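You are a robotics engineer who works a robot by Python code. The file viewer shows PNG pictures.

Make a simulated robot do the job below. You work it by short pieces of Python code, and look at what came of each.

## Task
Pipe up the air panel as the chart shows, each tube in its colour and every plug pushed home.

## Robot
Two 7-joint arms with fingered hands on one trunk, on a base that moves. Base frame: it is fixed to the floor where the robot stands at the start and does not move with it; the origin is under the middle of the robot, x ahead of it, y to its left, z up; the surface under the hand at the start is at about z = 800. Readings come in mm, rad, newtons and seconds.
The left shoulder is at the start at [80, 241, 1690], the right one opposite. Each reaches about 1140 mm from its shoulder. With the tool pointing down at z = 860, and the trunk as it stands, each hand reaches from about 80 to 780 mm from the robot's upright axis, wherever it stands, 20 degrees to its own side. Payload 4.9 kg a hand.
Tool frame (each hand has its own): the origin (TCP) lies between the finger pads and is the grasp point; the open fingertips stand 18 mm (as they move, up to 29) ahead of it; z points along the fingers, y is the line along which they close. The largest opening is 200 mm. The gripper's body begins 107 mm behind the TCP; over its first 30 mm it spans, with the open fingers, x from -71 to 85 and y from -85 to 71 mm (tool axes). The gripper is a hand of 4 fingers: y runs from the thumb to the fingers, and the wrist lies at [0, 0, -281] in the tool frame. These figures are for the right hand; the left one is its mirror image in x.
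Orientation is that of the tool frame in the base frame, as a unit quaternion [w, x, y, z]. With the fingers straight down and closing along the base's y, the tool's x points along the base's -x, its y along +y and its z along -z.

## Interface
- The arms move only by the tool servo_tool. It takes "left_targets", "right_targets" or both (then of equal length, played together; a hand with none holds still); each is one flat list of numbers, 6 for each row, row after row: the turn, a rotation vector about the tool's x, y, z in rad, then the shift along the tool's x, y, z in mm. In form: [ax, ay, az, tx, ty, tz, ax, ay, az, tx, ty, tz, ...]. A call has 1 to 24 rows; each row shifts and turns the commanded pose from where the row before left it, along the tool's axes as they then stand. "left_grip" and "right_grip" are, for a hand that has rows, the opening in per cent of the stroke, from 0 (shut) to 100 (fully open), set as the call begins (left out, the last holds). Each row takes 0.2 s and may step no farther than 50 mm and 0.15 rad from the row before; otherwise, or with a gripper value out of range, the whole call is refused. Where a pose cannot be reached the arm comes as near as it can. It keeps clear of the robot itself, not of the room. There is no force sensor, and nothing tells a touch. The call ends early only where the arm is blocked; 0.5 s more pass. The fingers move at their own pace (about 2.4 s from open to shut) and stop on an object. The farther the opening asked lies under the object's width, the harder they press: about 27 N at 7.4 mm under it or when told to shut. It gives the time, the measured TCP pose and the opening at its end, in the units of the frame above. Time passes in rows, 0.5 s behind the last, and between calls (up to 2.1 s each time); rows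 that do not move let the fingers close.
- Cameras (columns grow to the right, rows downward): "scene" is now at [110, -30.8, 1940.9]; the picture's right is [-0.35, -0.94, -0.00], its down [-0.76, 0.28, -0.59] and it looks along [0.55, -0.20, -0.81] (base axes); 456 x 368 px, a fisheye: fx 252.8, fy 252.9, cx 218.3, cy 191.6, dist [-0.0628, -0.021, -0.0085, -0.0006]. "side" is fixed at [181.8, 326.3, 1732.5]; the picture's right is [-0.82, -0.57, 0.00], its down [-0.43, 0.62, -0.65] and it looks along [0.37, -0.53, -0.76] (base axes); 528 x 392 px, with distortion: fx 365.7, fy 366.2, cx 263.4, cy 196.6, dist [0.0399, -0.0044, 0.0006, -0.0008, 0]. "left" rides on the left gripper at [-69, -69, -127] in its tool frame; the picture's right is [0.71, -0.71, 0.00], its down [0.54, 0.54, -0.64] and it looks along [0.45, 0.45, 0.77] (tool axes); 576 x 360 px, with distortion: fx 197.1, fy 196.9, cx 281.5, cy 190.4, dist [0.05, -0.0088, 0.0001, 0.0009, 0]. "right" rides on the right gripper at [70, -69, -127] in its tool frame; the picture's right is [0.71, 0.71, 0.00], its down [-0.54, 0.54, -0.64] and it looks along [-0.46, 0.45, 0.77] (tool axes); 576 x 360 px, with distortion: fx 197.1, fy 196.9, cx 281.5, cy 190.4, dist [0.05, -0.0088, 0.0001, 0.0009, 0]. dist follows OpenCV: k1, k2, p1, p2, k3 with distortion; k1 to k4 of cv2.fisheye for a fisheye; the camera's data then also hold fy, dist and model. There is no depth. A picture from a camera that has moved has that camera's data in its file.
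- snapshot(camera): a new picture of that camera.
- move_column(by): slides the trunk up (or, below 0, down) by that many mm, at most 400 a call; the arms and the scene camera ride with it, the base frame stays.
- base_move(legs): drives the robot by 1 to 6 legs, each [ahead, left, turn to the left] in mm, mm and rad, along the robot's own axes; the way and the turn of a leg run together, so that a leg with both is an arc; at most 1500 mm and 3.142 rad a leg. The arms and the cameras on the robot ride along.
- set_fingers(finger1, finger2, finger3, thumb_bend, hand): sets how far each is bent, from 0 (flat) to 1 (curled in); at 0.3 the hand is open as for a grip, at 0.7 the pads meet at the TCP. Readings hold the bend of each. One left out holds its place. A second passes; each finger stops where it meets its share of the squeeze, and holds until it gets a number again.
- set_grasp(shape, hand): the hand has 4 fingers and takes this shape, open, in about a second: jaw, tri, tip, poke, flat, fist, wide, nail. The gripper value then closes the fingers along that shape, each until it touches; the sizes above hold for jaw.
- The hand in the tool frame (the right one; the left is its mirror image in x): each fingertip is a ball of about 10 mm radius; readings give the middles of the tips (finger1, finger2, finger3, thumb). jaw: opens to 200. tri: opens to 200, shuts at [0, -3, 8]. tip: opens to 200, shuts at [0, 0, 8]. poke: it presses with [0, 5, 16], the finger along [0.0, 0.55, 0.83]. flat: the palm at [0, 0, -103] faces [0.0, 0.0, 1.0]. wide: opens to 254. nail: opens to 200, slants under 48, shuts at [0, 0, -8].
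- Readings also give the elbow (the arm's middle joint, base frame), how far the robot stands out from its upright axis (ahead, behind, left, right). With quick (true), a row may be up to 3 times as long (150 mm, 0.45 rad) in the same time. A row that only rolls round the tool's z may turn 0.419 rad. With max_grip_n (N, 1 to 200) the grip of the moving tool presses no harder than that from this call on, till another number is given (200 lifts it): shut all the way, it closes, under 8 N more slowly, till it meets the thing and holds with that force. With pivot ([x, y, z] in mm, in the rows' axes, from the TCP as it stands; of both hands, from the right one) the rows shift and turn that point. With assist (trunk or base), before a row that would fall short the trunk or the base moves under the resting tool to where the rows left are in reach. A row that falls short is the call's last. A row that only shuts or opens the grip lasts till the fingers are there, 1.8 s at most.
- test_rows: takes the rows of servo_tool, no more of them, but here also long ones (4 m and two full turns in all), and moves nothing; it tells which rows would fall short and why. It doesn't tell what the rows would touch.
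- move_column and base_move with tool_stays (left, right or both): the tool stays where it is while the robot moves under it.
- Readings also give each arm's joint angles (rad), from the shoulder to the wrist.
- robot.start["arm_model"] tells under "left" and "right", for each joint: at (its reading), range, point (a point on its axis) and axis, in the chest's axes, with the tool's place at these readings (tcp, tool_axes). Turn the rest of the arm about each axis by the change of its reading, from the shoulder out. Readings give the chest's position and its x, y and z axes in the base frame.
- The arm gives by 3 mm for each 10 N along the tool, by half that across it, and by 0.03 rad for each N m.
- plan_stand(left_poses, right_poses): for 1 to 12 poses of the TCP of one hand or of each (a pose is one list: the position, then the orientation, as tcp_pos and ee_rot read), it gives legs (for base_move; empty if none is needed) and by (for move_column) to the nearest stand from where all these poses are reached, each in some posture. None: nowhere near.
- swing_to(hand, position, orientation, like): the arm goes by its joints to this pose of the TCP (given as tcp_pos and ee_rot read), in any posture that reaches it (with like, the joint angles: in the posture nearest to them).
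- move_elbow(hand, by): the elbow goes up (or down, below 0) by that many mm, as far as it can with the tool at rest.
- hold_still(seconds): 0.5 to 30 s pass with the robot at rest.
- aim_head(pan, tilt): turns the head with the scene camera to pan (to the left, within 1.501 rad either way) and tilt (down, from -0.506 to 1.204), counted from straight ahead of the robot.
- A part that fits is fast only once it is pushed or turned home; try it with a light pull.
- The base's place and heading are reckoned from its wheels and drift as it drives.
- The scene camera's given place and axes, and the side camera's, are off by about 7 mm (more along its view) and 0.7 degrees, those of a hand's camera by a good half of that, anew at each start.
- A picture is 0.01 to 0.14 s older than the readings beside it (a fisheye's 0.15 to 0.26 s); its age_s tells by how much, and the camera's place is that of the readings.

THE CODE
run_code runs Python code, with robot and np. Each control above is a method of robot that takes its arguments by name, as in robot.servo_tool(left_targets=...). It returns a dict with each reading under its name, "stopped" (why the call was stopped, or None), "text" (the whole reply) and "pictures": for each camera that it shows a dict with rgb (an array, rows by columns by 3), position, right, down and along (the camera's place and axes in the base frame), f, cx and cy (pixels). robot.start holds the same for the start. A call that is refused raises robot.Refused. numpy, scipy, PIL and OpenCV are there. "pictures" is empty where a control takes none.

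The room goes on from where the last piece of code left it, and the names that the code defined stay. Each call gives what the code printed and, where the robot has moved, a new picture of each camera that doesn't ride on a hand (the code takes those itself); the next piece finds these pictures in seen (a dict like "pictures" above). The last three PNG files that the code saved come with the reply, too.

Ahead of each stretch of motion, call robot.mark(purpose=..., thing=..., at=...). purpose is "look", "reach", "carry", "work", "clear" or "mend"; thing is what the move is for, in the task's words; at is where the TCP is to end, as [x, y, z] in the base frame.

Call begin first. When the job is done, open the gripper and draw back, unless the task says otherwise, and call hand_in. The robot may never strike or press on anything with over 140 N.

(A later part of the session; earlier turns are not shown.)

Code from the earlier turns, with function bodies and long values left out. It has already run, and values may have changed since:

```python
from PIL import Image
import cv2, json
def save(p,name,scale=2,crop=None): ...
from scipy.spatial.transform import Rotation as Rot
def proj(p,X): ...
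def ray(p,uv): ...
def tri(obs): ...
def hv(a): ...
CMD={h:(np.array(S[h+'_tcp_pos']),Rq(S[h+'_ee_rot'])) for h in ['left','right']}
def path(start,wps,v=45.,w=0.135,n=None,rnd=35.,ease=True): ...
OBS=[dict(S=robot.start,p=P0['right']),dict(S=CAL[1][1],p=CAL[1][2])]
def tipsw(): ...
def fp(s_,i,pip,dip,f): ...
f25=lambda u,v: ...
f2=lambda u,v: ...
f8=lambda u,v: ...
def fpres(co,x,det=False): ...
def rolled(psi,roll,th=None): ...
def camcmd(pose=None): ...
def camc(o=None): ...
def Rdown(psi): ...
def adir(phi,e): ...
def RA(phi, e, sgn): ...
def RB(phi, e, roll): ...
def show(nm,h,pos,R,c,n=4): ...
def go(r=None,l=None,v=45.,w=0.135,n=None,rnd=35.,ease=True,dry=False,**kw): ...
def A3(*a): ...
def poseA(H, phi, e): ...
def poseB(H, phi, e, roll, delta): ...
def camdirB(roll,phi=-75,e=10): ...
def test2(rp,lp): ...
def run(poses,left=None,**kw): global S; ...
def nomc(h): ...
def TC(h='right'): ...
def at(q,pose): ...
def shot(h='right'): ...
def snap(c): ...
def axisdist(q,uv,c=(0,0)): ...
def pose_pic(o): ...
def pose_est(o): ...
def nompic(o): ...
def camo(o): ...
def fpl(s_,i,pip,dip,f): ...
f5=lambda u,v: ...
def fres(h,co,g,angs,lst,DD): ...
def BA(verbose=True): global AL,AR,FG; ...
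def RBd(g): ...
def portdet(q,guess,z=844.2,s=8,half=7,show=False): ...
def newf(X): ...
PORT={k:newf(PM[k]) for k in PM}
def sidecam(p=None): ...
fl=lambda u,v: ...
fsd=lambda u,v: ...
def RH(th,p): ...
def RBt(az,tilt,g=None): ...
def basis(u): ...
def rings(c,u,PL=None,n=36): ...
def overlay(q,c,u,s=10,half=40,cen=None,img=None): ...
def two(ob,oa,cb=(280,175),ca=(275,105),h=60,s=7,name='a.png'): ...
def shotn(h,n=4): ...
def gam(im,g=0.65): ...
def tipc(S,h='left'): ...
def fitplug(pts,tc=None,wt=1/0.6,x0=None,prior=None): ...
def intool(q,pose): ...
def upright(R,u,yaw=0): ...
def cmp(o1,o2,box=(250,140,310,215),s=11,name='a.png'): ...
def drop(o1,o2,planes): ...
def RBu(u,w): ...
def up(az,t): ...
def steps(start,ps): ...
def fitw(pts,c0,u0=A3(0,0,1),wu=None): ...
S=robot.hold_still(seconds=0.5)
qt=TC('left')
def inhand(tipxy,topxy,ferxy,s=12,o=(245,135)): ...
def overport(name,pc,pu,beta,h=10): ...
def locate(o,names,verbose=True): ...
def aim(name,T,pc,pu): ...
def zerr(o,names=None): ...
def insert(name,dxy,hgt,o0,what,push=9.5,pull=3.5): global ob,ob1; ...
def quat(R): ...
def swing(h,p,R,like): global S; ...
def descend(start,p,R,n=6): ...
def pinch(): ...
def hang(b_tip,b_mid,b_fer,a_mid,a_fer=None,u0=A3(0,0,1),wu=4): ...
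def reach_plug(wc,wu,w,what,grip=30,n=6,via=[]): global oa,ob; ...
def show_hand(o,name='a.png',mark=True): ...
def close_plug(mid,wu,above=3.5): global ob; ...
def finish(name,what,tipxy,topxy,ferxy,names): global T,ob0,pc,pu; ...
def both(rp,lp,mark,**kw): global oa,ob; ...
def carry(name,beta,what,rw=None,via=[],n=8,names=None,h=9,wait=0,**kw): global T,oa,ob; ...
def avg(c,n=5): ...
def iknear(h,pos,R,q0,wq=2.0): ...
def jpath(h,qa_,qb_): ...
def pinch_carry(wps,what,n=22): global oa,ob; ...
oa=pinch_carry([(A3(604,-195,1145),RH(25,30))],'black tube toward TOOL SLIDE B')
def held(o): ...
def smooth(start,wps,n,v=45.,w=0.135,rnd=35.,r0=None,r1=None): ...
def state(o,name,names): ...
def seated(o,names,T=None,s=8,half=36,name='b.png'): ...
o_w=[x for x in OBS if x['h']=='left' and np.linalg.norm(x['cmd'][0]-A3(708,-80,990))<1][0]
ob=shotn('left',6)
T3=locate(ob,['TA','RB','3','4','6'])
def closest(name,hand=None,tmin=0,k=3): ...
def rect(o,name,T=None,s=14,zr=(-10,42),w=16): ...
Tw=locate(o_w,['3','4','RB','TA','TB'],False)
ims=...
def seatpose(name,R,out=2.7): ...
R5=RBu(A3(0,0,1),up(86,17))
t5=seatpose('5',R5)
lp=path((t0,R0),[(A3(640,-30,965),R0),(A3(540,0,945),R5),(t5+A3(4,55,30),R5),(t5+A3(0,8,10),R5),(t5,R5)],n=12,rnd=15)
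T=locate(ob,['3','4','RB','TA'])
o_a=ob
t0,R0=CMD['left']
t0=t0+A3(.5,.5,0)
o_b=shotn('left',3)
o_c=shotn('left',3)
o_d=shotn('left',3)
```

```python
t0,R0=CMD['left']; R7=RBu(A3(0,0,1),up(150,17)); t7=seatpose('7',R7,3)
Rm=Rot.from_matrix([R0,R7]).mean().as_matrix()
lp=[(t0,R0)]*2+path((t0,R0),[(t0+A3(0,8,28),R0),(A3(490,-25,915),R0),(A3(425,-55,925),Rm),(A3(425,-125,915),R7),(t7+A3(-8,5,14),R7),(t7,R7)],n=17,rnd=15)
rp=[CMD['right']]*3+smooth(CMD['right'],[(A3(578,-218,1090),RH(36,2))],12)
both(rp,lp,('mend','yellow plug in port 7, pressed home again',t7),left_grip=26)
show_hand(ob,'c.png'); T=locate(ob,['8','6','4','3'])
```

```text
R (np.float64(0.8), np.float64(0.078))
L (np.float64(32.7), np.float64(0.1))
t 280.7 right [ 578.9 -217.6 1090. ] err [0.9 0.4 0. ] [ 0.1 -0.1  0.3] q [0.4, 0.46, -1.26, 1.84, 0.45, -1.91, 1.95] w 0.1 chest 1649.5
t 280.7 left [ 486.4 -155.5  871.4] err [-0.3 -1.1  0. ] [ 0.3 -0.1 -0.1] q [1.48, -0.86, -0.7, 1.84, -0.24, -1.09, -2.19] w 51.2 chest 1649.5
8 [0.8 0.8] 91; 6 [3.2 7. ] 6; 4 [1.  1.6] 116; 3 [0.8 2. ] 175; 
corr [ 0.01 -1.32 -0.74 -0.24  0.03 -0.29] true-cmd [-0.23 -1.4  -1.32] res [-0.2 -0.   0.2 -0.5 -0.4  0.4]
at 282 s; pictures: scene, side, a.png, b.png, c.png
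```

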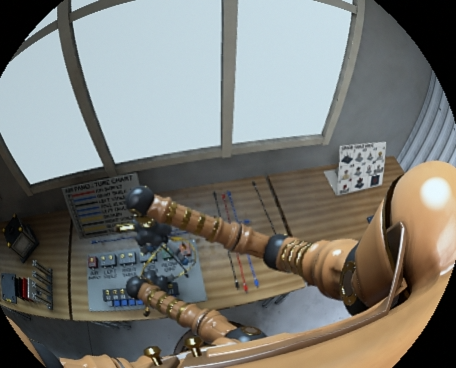

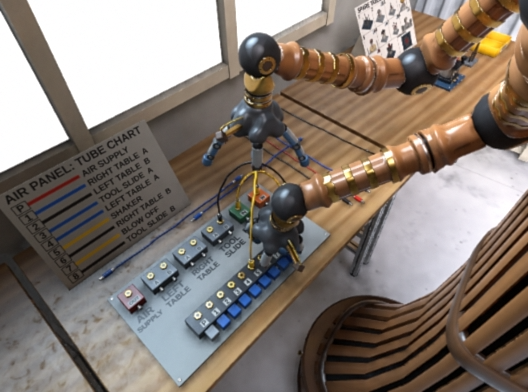

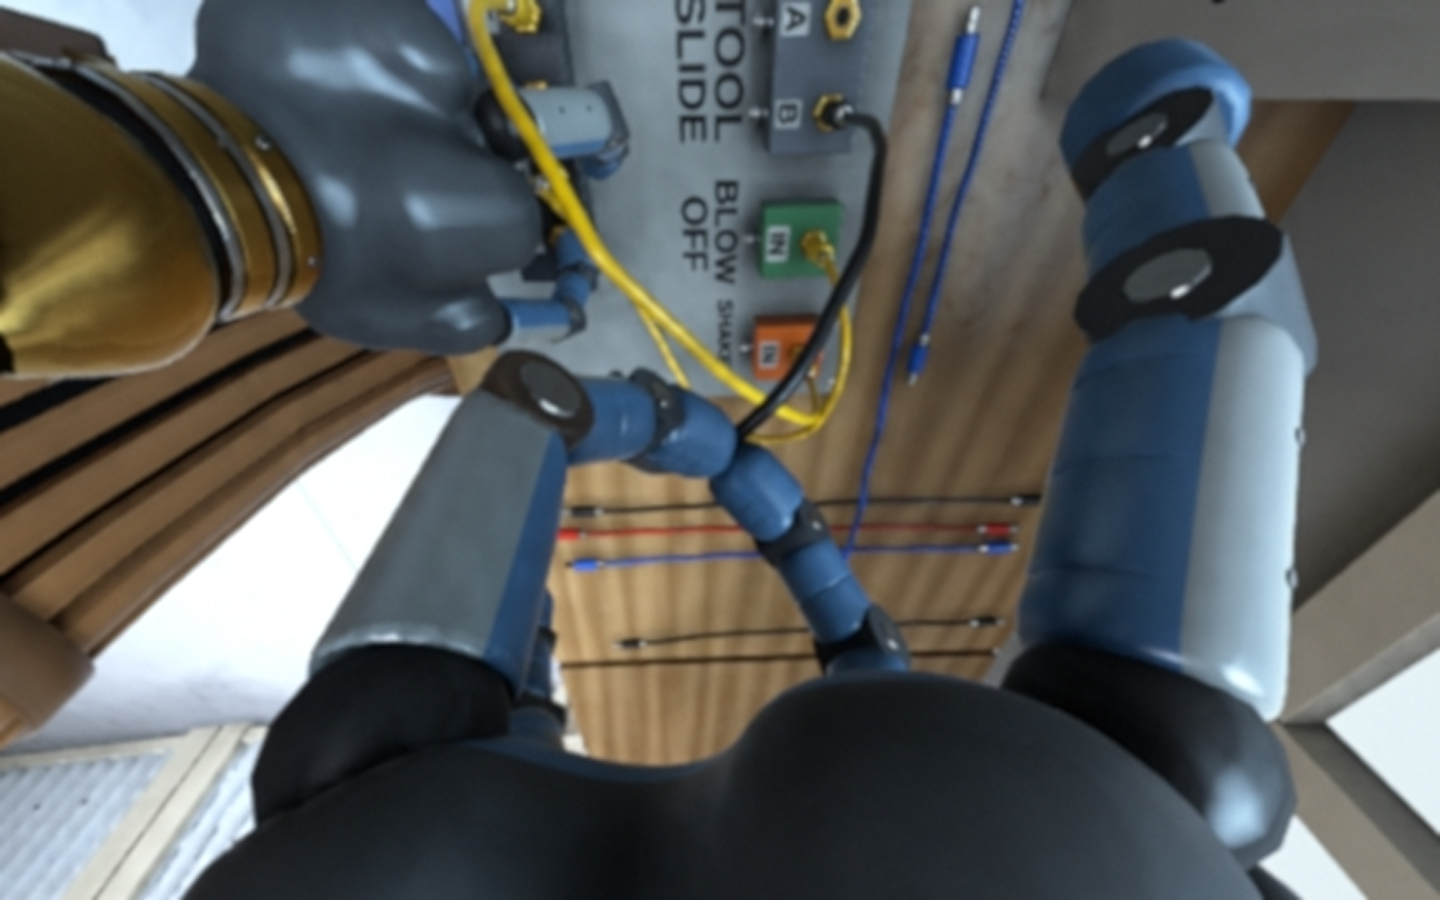

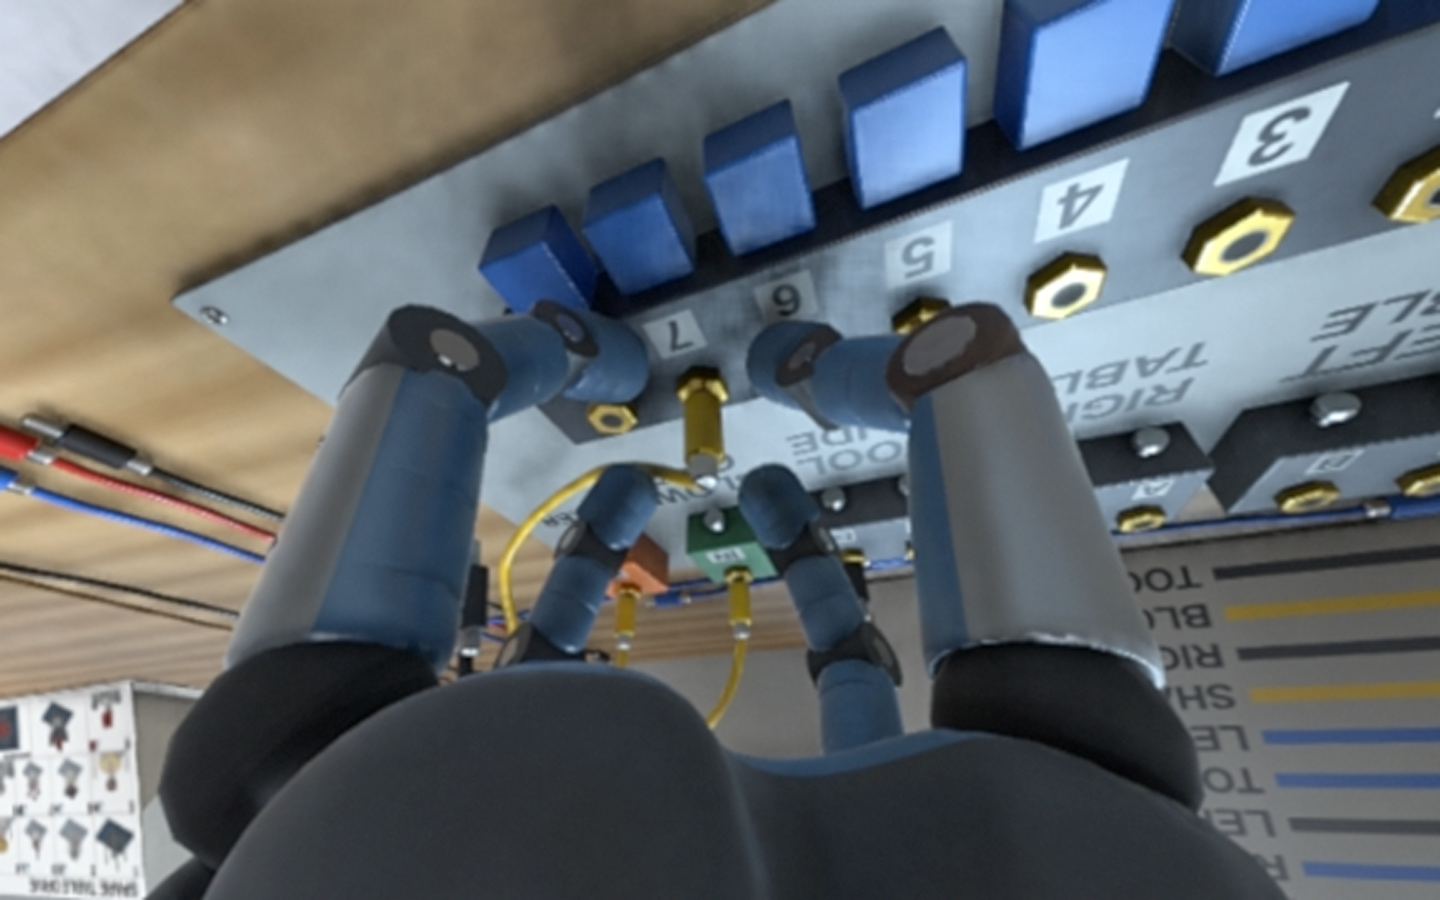

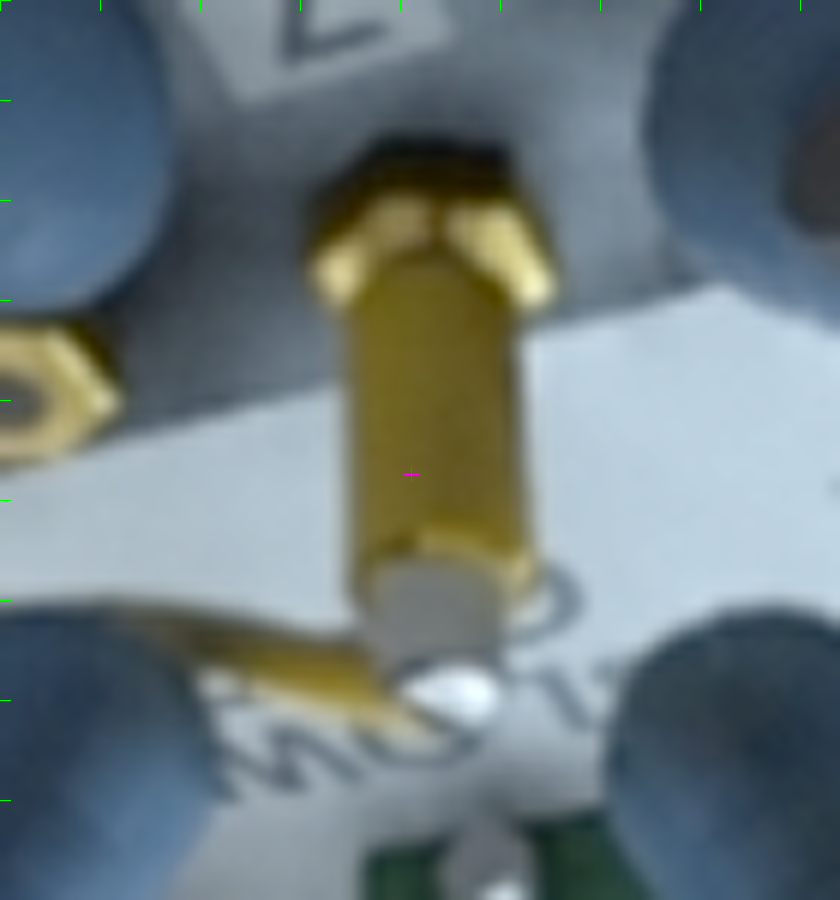

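```python
def repress(h,shift,names,out=3.0,nclose=8):
    global o_d
    o_a=OBS[-1]; t0,R0=CMD[h]; t0=t0+shift; R_=lambda ps,**k: run(None,ps,**k) if h=='left' else run(ps,None,**k)
    R_([(t0,R0)]*nclose,**{h+'_grip':0,'max_grip_n':200}); o_b=shotn(h,3)
    R_([(t0+A3(0,0,-k),R0) for k in (3,6,9,11.5,11.5,11.5,7,out)]); o_d=shotn(h,3)
    u0=255 if h=='left' else 258
    Image.fromarray(np.hstack([cv2.resize(gam(o['p']['rgb'][105:210,u0-10:u0+60]),None,fx=8,fy=8,interpolation=cv2.INTER_CUBIC) for o in (o_b,o_d)])).save('a.png')
    for o in (o_b,o_d): print(zerr(o).round(1), locate(o,names,False)[0].round(1) if names else '')
repress('left',A3(.5,1.4,1),['8','4','3'])
```

```text
t 286.1 left [ 487.8 -154.7  873.2] err [ 0.6 -1.7  0.8] [ 0.2 -0.1 -0.2] q [1.48, -0.86, -0.7, 1.84, -0.24, -1.1, -2.19] w 9.1 chest 1650.4
t 289.1 left [ 488.5 -153.8  868. ] err [ 1.3 -0.8 -1.4] [ 0.2  0.2 -0.2] q [1.48, -0.86, -0.7, 1.83, -0.24, -1.1, -2.19] w 9.9 chest 1649.4

corr [-0.14 -0.41 -1.12 -0.33  0.06 -0.12] true-cmd [ 0.25 -0.73 -1.05] res [ 0.5 -0.6 -0.5  0.2]
[ 0.6 -0.5  0.5] [ 487.4 -153.8  871.3]

corr [-0.1  -0.37 -0.73 -0.21  0.04 -0.08] true-cmd [ 0.53 -0.66 -1.74] res [ 0.2 -0.4 -0.3  0.2]
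[ 0.9 -0.4 -1.2] [ 487.7 -153.7  867.6]
at 290 s; pictures: scene, side, a.png
```

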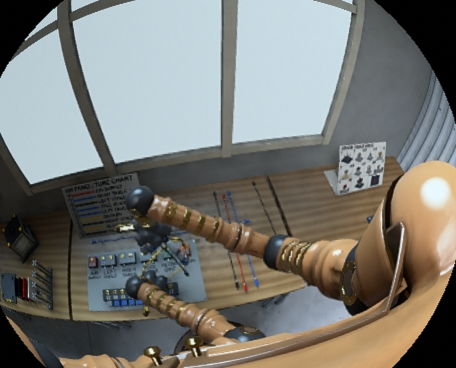

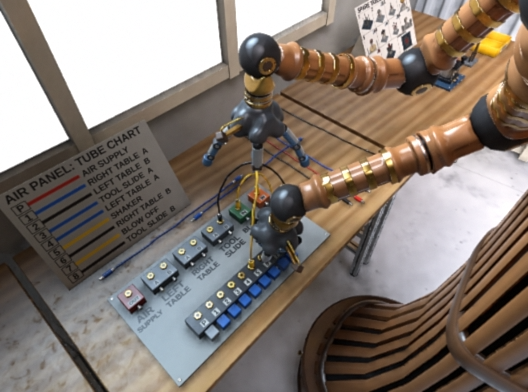

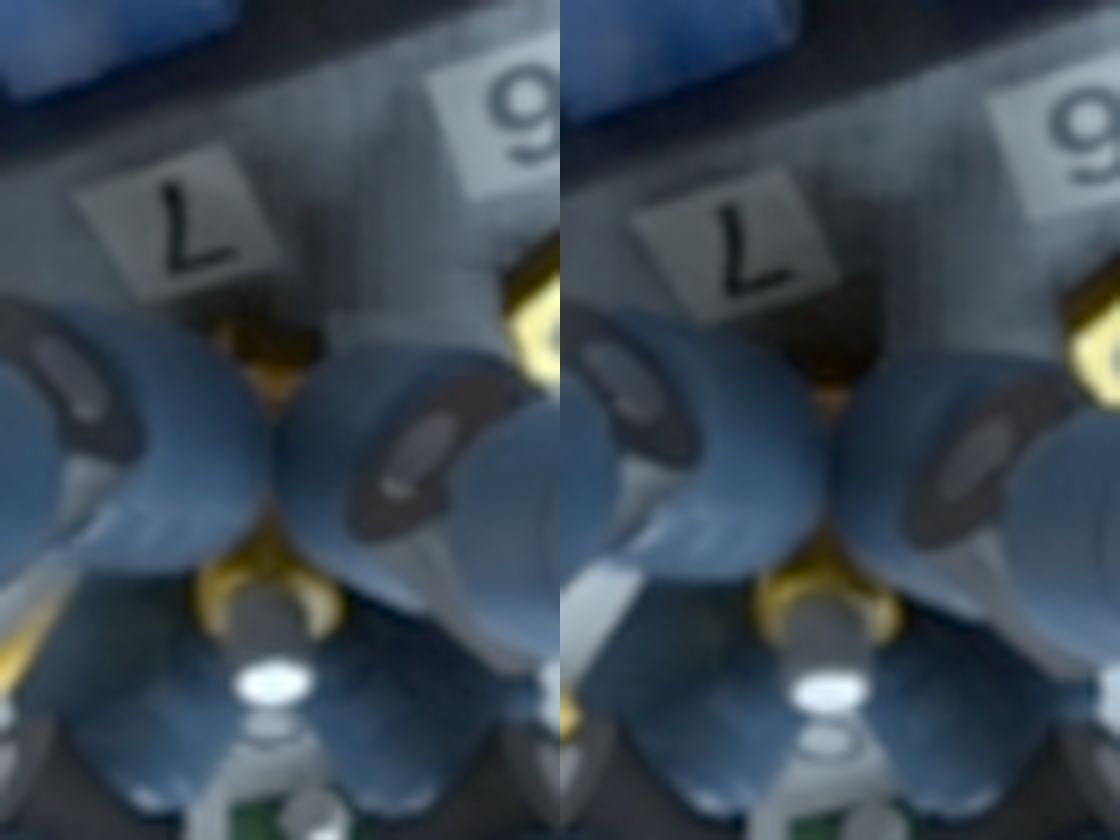

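```python
X,e=tri([(camo(ob),f25(473,600)),(camo(oa),f25(618,388))]); print(X,e)
t0,R0=CMD['left']; R2=RBu(up(36,6),up(128,29))
pre=X+100*up(128,29)+A3(0,10,0); print(pre)
lp=[(t0,R0)]*2+path((t0,R0),[(t0+A3(-8,5,32),R0),(t0+A3(-30,-10,85),R0),(pre,R2)],n=8,rnd=15)
both(None,lp,('reach','near plug of the black tube',pre),left_grip=33)
```

```text
[ 505.1189308  -283.87366034  894.98278577] [array([-2.8,  1. ]), array([ 0.8, -1.4])]
[ 475.27107019 -235.67014092  982.44475649]
L (np.float64(26.7), np.float64(0.081))
t 293.8 left [ 476.5 -235.4  984.6] err [1.2 0.3 2.2] [-0.1 -0.1 -0.2] q [1.33, -0.94, -0.71, 2.09, -0.05, -1.38, -2.3] w 65.2 chest 1649.4
at 294 s; pictures: scene, side, a.png, b.png
```

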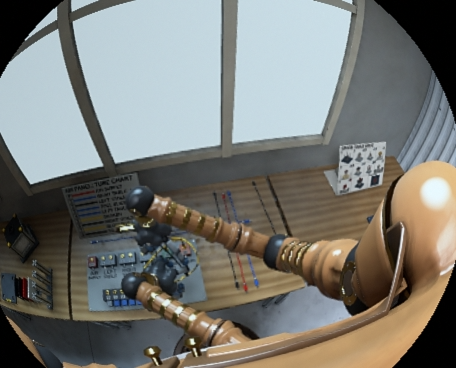

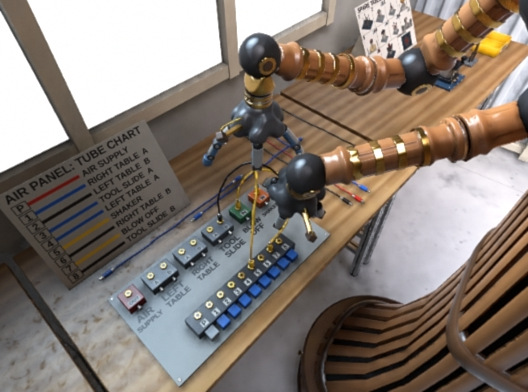

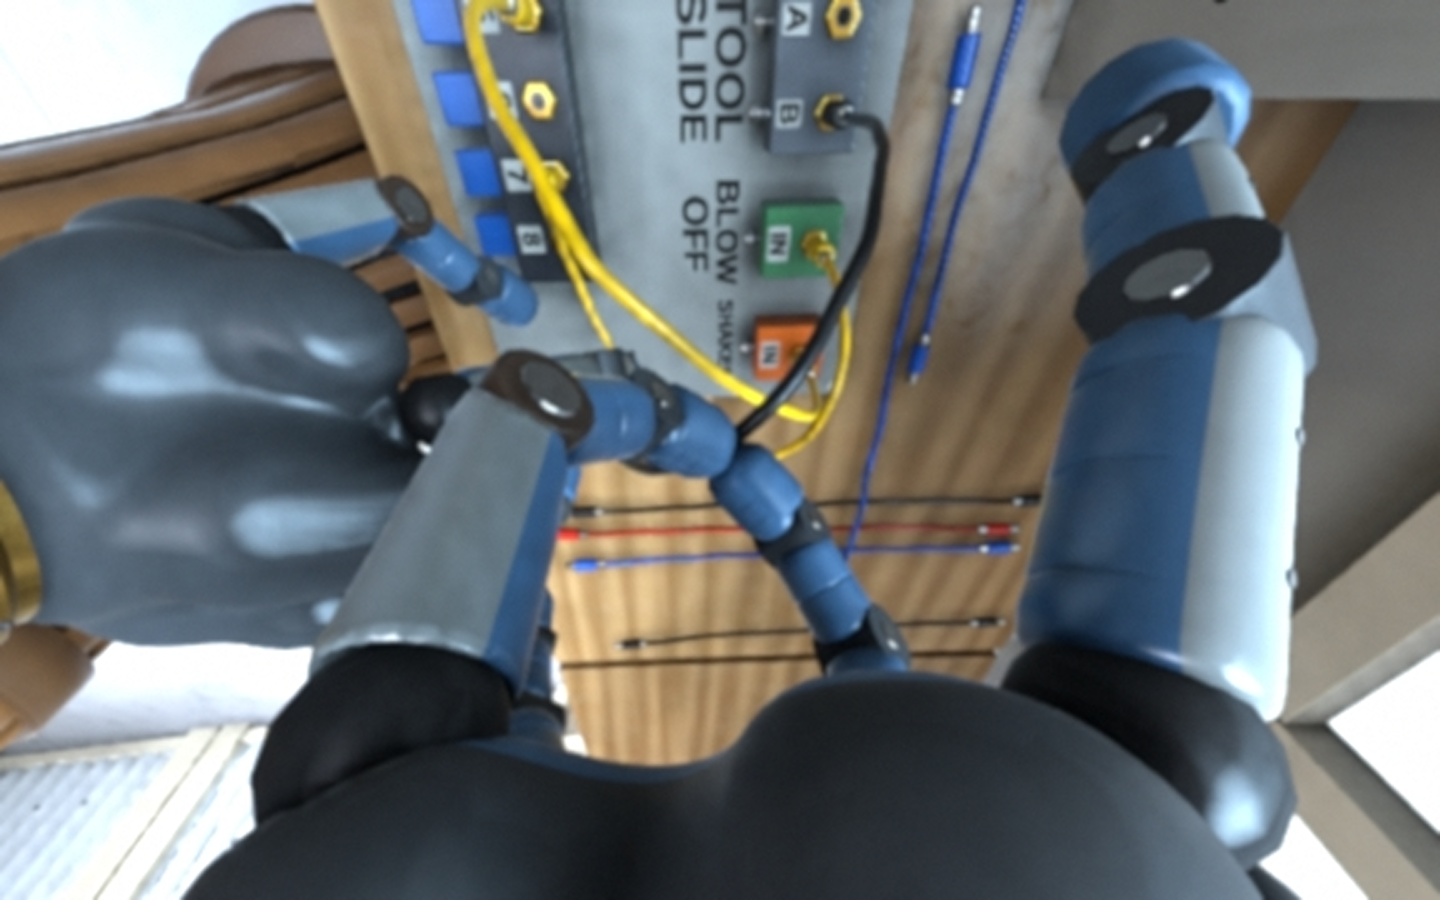

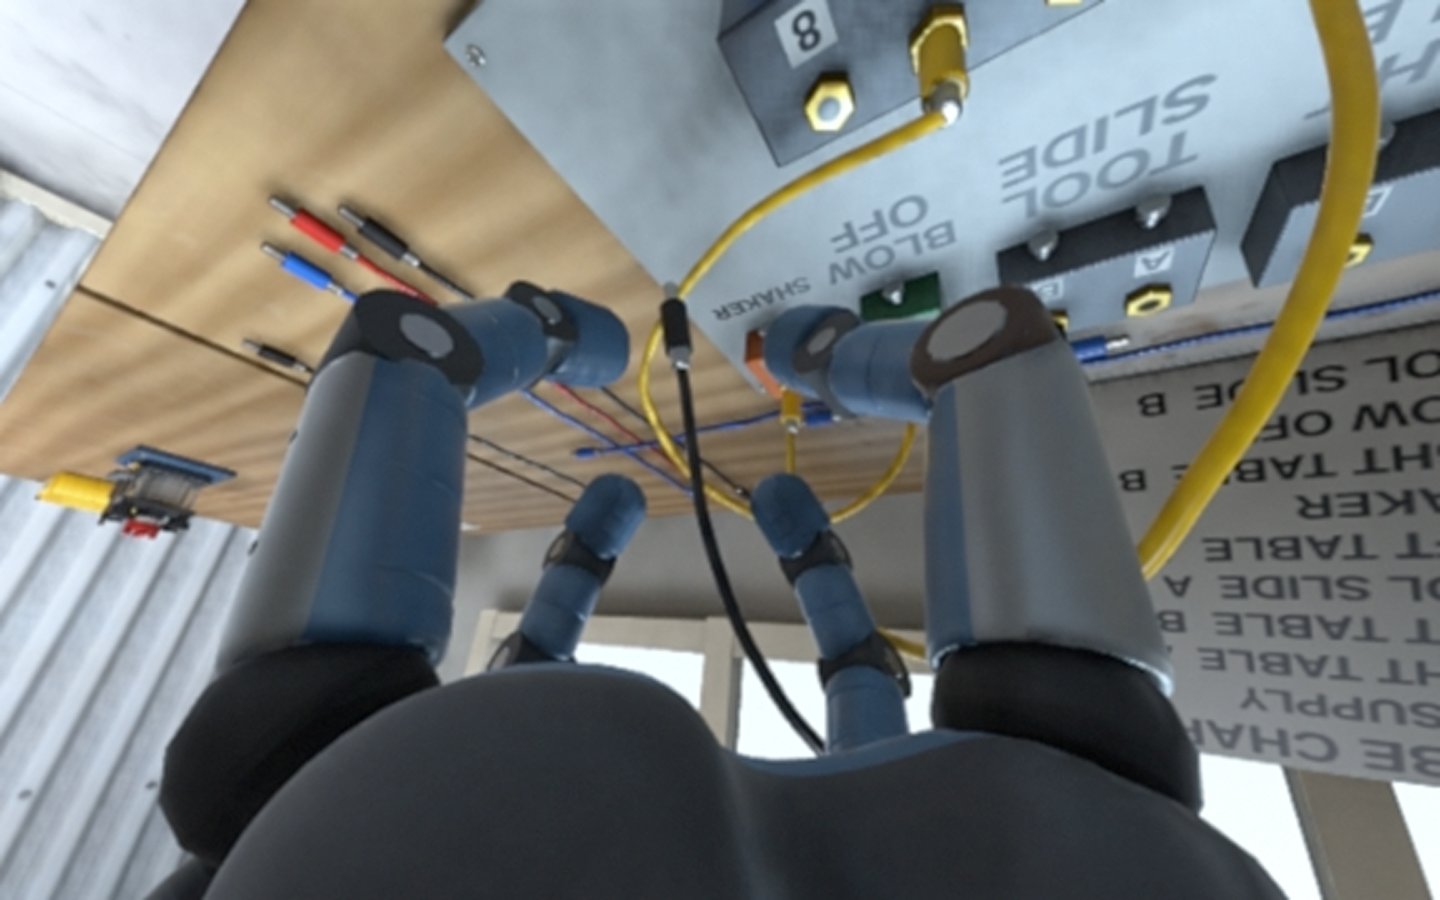

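```python
o7=[o for o in OBS if o['h']=='left' and abs(o['S']['time']-280.7)<.1][0]
q7=camo(o7); qb=camo(ob); qa=camo(oa)
wc,wu_=fitw([(qb,-22.9,f25(670,293),.5),(qb,0,f25(676,324),.5),(qb,22,f25(681,359),.5),(q7,0,f25(473,599),.8),(q7,22,f25(469,650),.8)],X,up(36,10),4)
def curve(q1,pl1,q2,pl2):
    """3D points of a line traced in two pictures (2.5x pixels)"""
    p2=np.array([f25(*p) for p in pl2]); s=np.linspace(0,len(p2)-1,400); p2=np.stack([np.interp(s,np.arange(len(p2)),p2[:,k]) for k in (0,1)],1)
    for p in pl1:
        d=ray(q1,f25(*p)); ts=np.arange(60,600,.5); Xs=q1['position']+ts[:,None]*d; uv=proj(q2,Xs); ok=np.isfinite(uv).all(1)
        dd=np.linalg.norm(uv[ok][:,None]-p2[None],axis=2).min(1); i=dd.argmin(); print(p,Xs[ok][i].round(0),dd[i].round(1))
curve(qb,[(900,138),(820,178),(750,216),(700,270),(655,340),(645,400),(680,465),(740,510),(850,512),(890,480),(912,430)],qa,[(548,190),(562,245),(585,295),(610,345),(660,410),(720,450),(780,457),(810,440),(835,395),(847,340),(838,280),(825,255)])
```

```text
c [ 502.5 -285.   891.9] u [0.137 0.253 0.958] tilt 16.7 az 62.0 res [ 1.4 -0.2  2.1  2.   3.8  1.8 -6.  -2.3 -3.5 -3.3 -0.   0.6]
(900, 138) [ 491. -170.  873.] 0.2
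(820, 178) [ 490. -200.  869.] 0.1
(750, 216) [ 492. -236.  861.] 0.1
(700, 270) [ 502. -274.  863.] 0.1
(655, 340) [ 655. -501.  711.] 0.0
(645, 400) [ 564. -383.  872.] 4.6
(680, 465) [ 567. -340.  932.] 5.1
(740, 510) [ 553. -277.  975.] 0.1
(850, 512) [ 654. -267.  946.] 0.1
(890, 480) [ 522. -189.  986.] 0.1
(912, 430) [ 659. -228.  895.] 0.0
at 294 s; pictures: none, as the robot has not moved
```

```python
wu_=up(45,11)
reach_plug(wc,wu_,up(124,29),'near plug of the black tube',n=6,grip=28)
save(dict(rgb=gam(ob['p']['rgb'],.8)),'b.png',2.5)
```

```text
in-hand tilt 28.8
(np.float64(19.1), np.float64(0.045))
every row is in reach
left fingertips at the last pose, as now bent (base frame): [[463.0, -295.0, 889.0], [510.0, -323.0, 916.0], [545.0, -274.0, 904.0], [498.0, -247.0, 876.0]]
t 295.4 left [ 503.6 -281.9  903.4] err [ 2.7 -0.6  0.5] [-0.1 -0.1 -0.1] q [1.44, -0.91, -0.75, 1.81, -0.09, -1.22, -2.21] w 56.7 chest 1649.7
at 296 s; pictures: scene, side, a.png, b.png
```

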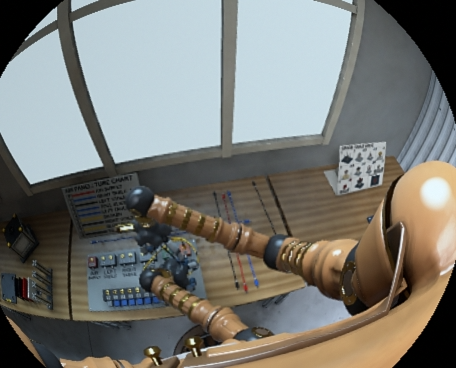

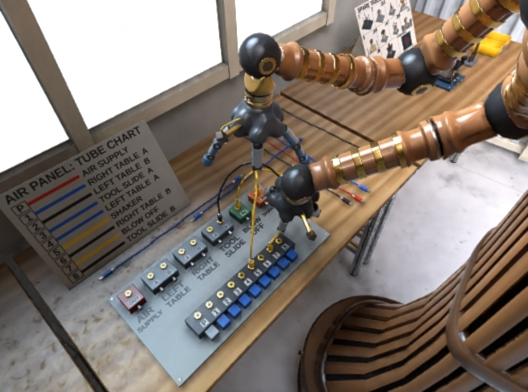

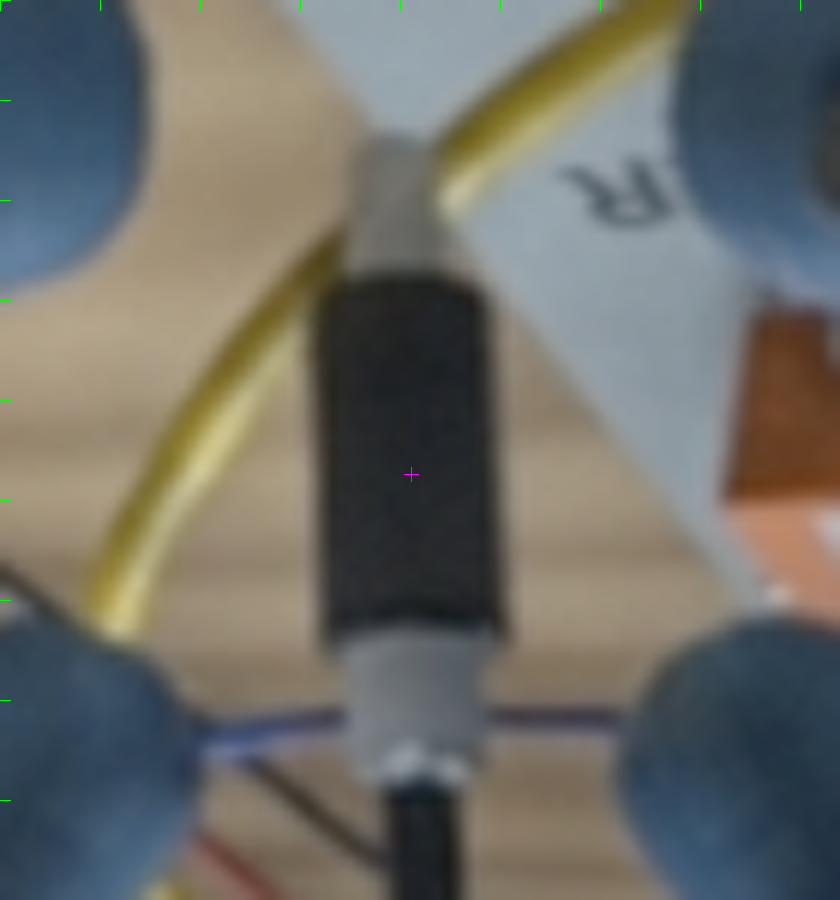

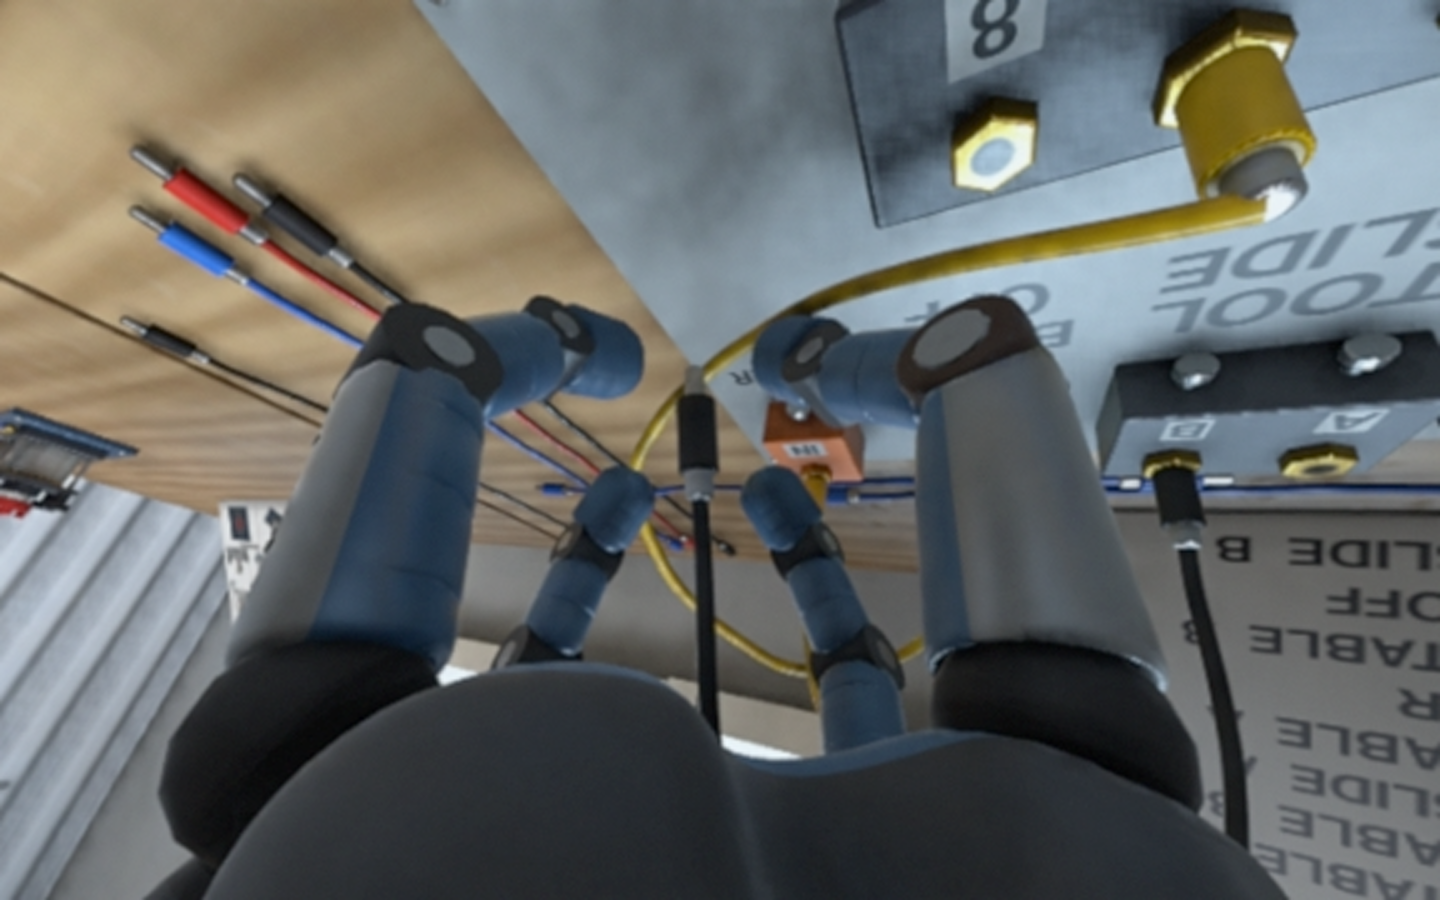

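```python
o_p=ob; oa_p=oa
close_plug((410,460),up(0,18),2.5)
curve(camo(o_p),[(1200,210),(1100,232),(1000,254),(900,275),(820,298),(730,355),(660,425)],qb,[(945,115),(900,138),(820,178),(750,216),(700,270),(655,340),(645,400),(680,465)])
```

```text
shift [ 0.7  0.7 -1.1]
t 298.1 left [ 502.4 -282.8  904.5] err [ 1.1 -1.5  0.2] [-0.1 -0.1 -0.1] q [1.44, -0.91, -0.75, 1.82, -0.09, -1.22, -2.21] w 10.1 chest 1649.7
[[-14.2, 0.2, 7.7], [-1.6, 13.8, 7.2], [13.1, 0.1, 7.0], [-0.2, -11.5, 7.3]]
(1200, 210) [ 492. -161.  873.] 0.1
(1100, 232) [ 491. -175.  871.] 0.2
(1000, 254) [ 491. -192.  869.] 0.1
(900, 275) [ 492. -215.  864.] 0.1
(820, 298) [ 492. -238.  863.] 0.1
(730, 355) [ 500. -274.  867.] 0.0
(660, 425) [ 509. -310.  884.] 0.0
at 298 s; pictures: scene, side, a.png
```

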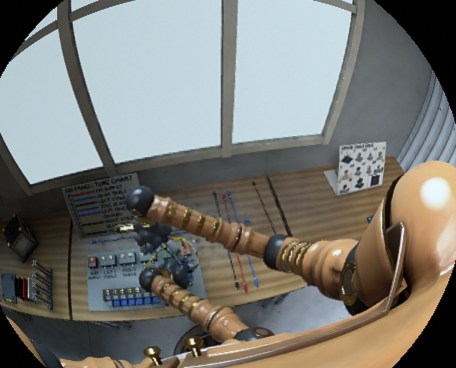

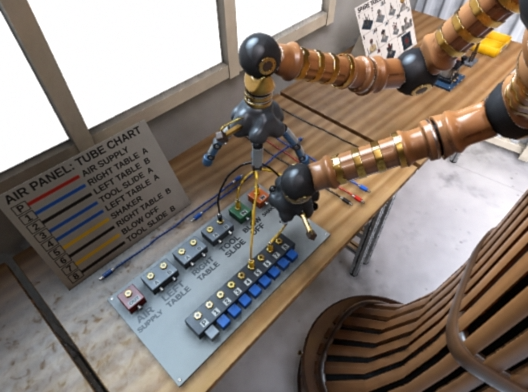

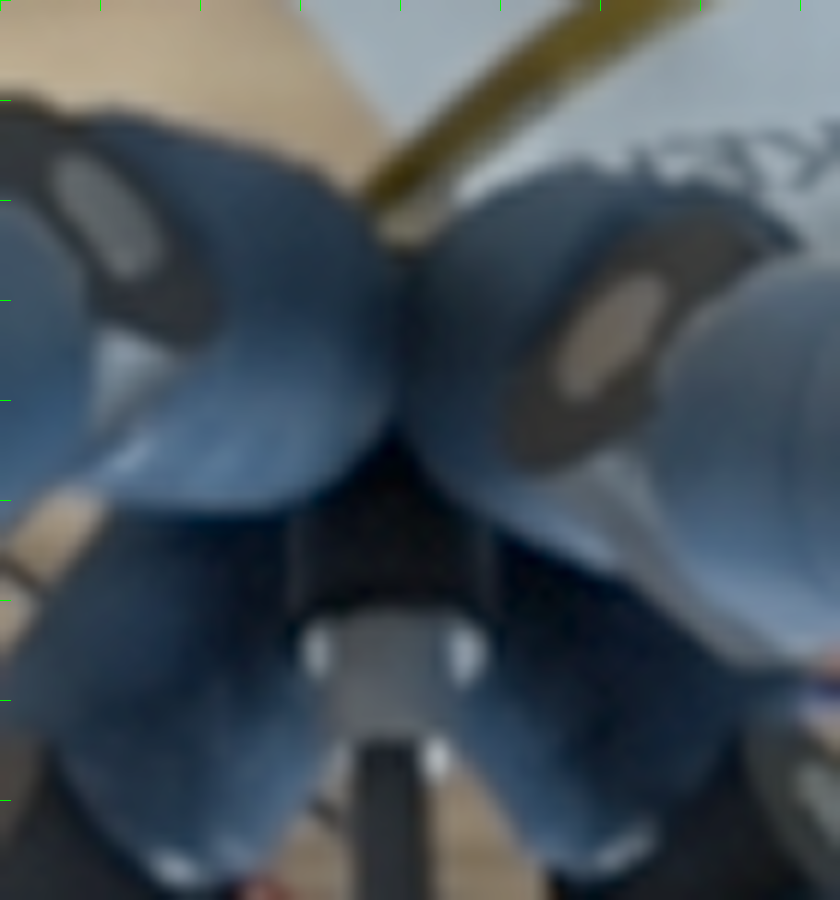

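```python
ob=shotn('left',8); S_=S
im=cv2.resize(gam(ob['p']['rgb'][140:210,255:300],.5),None,fx=12,fy=12,interpolation=cv2.INTER_CUBIC)
pc,pu=inhand((403,286),(394,652),(390,760))
q=dict(qt); q['rgb']=gam(ob['p']['rgb'],.5)
Image.fromarray(overlay(q,pc,pu,14,32)).save('a.png')
def tipclear(pc,pu):
    f=np.array(S['left_fingertips'])-(pc-13*pu); h=f@pu; r=np.linalg.norm(f-h[:,None]*pu,axis=1)
    print('tips above body end',h.round(1),'radius',r.round(1),'gap to nut',(h-np.sqrt(np.clip(100-(r-10).clip(0)**2,0,None))).round(1))
tipclear(pc,pu)
```

```text
c [0.  1.4 5. ] u [ 0.156  0.166 -0.974] tilt 13.1 tip [-3.7 -2.6 28.4] res [ 0.  -0.  -0.1 -0.  -0.2  0.1  0.3 -0.3] sd [0.35 0.36 0.67 0.01 0.01]
tips above body end [ 8.  12.7 12.9  8.6] radius [13.6 12.7 13.3 12.3] gap to nut [-1.4  3.   3.4 -1.1]
at 298 s; pictures: a.png
```

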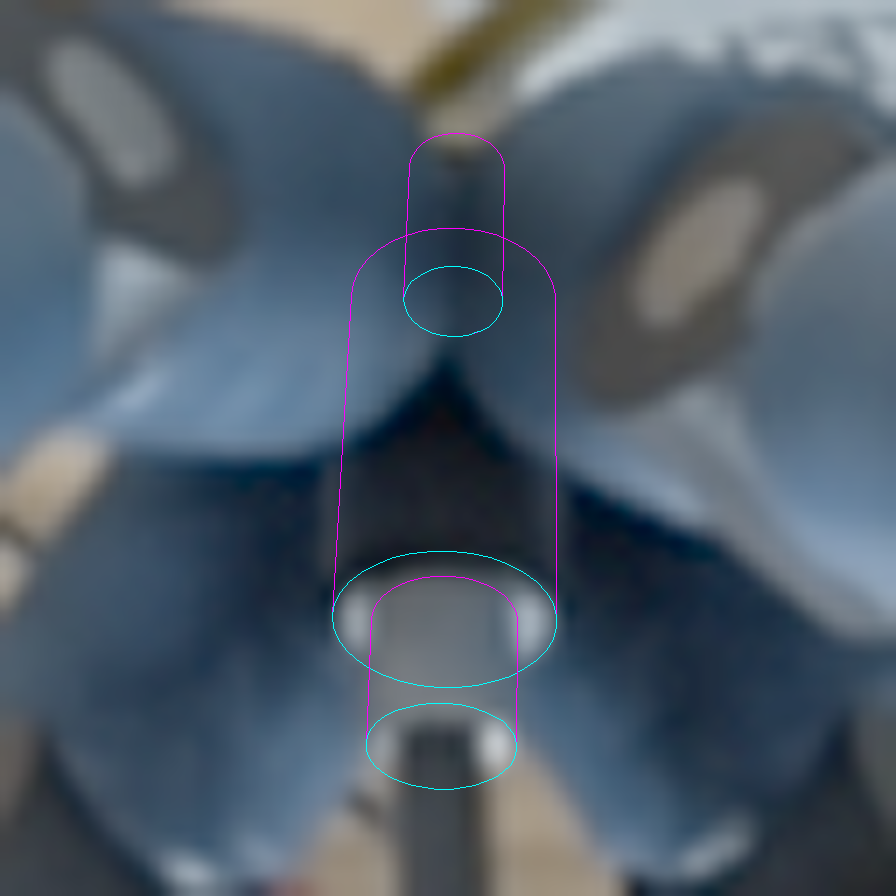

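```python
t0,R0=CMD['left']; uw=R0@pu; p1=t0+7*uw
robot.mark(purpose='mend',thing='higher grip on the black plug',at=p1.round().tolist())
run(None,[(t0,R0)]*2+[(p1,R0)],left_grip=13)
o=shot('left'); show_hand(o,'b.png')
run(None,[(p1,R0)]*6,left_grip=0); print(S['left_fingertips'])
ob=shotn('left',4); show_hand(ob,mark=False)
```

```text
t 300.0 left [ 502.2 -279.6  911. ] err [ 1.5 -0.3  0.1] [-0.1 -0.1 -0.1] q [1.44, -0.92, -0.75, 1.84, -0.09, -1.23, -2.21] w 26.6 chest 1649.7
t 302.6 left [ 502.8 -279.3  910.6] err [ 2.1 -0.  -0.3] [-0.1 -0.1 -0.1] q [1.44, -0.92, -0.75, 1.83, -0.09, -1.23, -2.21] w 13.3 chest 1649.7
[[-16.4, 0.9, 7.3], [0.3, 12.8, 5.6], [11.9, -1.0, 5.2], [-0.3, -13.7, 7.3]]
at 303 s; pictures: scene, side, b.png, a.png
```

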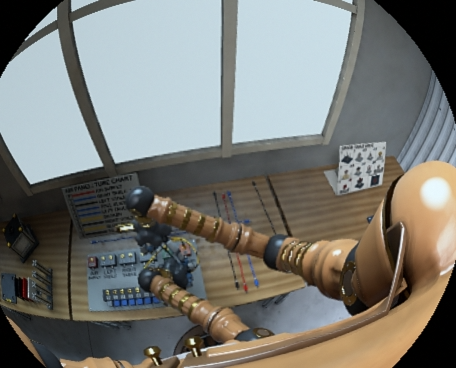

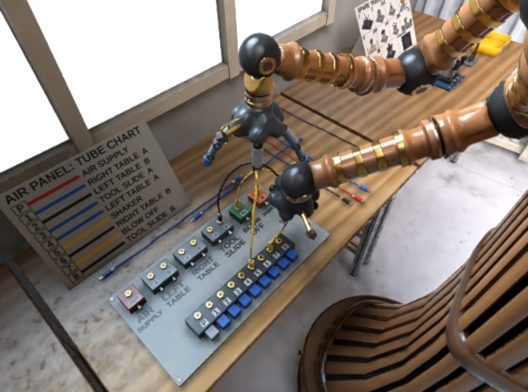

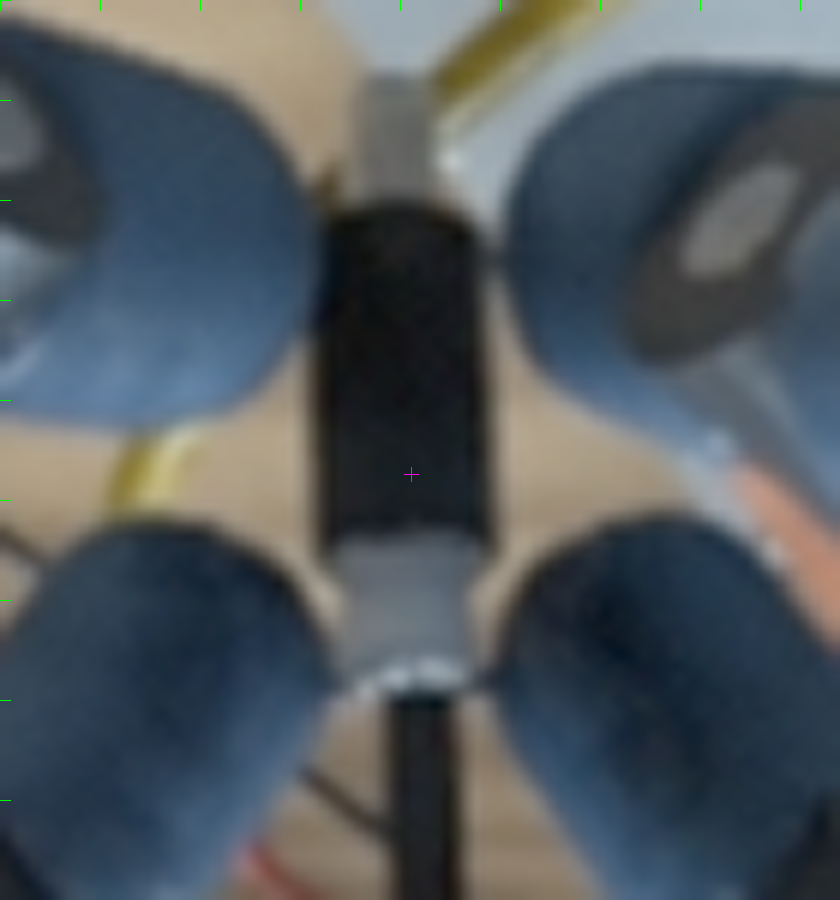

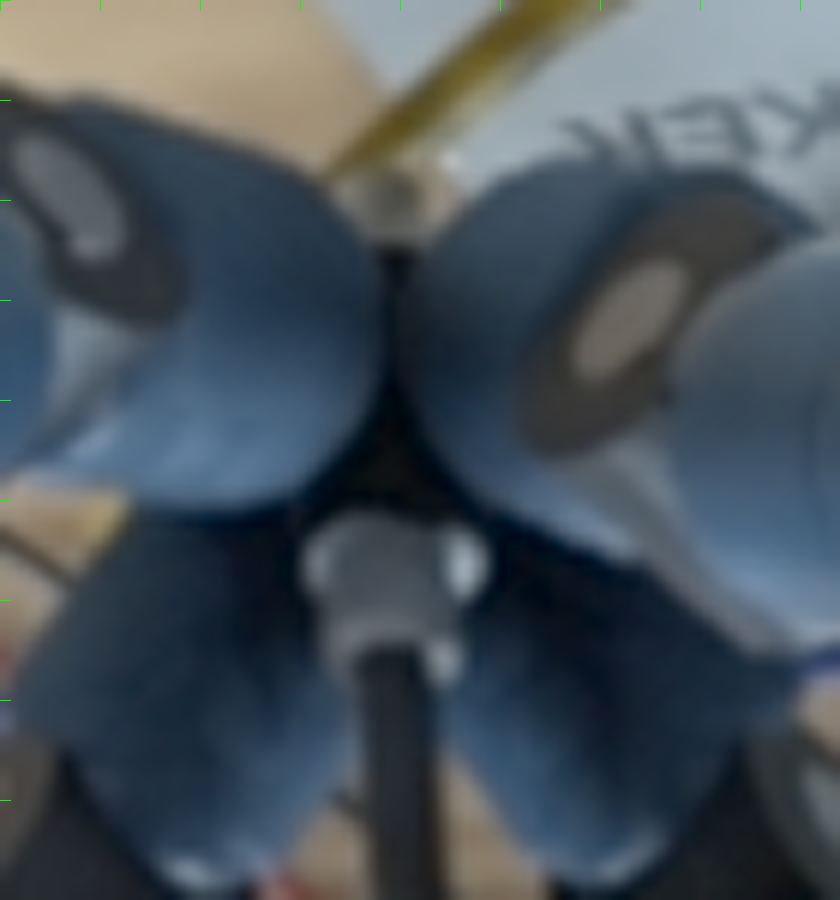

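```python
pc,pu=inhand((388,210),(395,565),(392,668)); tipclear(pc,pu)
ti,Ri=overport('8',pc,pu,171,4.5); t0,R0=CMD['left']; ta,Ra=CMD['right']; ex=hv(-8.6)
Rm=Rot.from_matrix([R0,Ri]).mean().as_matrix()
lp=[(t0,R0)]*2+path((t0,R0),[(A3(462,-262,912),Rm),(ti-34*ex+A3(0,-12,12),Ri),(ti-26*ex,Ri)],n=8,rnd=10)+[(ti+k*ex,Ri) for k in (-13,0,11,19,20,12,4,0)]
rp=[(ta,Ra)]*2+path((ta,Ra),[(ta+A3(15,-40,12),Ra),(A3(640,-400,1080),Rdown(20)),(A3(670,-450,1020),Rdown(10))],n=11)
both(rp,lp,('carry','black tube, plug to port 8',ti),right_grip=25,max_grip_n=200)
ob=shotn('left',6); show_hand(ob,'c.png',mark=False)
```

```text
c [-3.  -1.  10.1] u [ 0.179  0.146 -0.973] tilt 13.4 tip [-7.3 -4.5 33.4] res [ 0.3  0.1  0.1  0.  -0.4 -0.1 -0.1  0.1] sd [0.33 0.35 0.67 0.01 0.01]
tips above body end [13.5 19.9 20.4 14.3] radius [13.8 13.1 13.8 13.2] gap to nut [ 4.3 10.4 11.1  4.8]
R (np.float64(27.8), np.float64(0.058))
L (np.float64(20.7), np.float64(0.087))
t 307.4 right [ 669.8 -450.2 1019. ] err [-0.2 -0.2 -1. ] [0.1 0.2 0.3] q [0.8, 0.4, -1.19, 1.66, 0.38, -1.8, 1.85] w 49.2 chest 1649.7
t 307.4 left [ 484.7 -191.8  885.8] err [1.1 0.3 0.6] [ 0.1  0.1 -0.2] q [1.39, -0.92, -0.76, 1.83, -0.48, -0.97, -1.6] w 13.3 chest 1649.7
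at 307 s; pictures: scene, side, a.png, b.png, c.png
```

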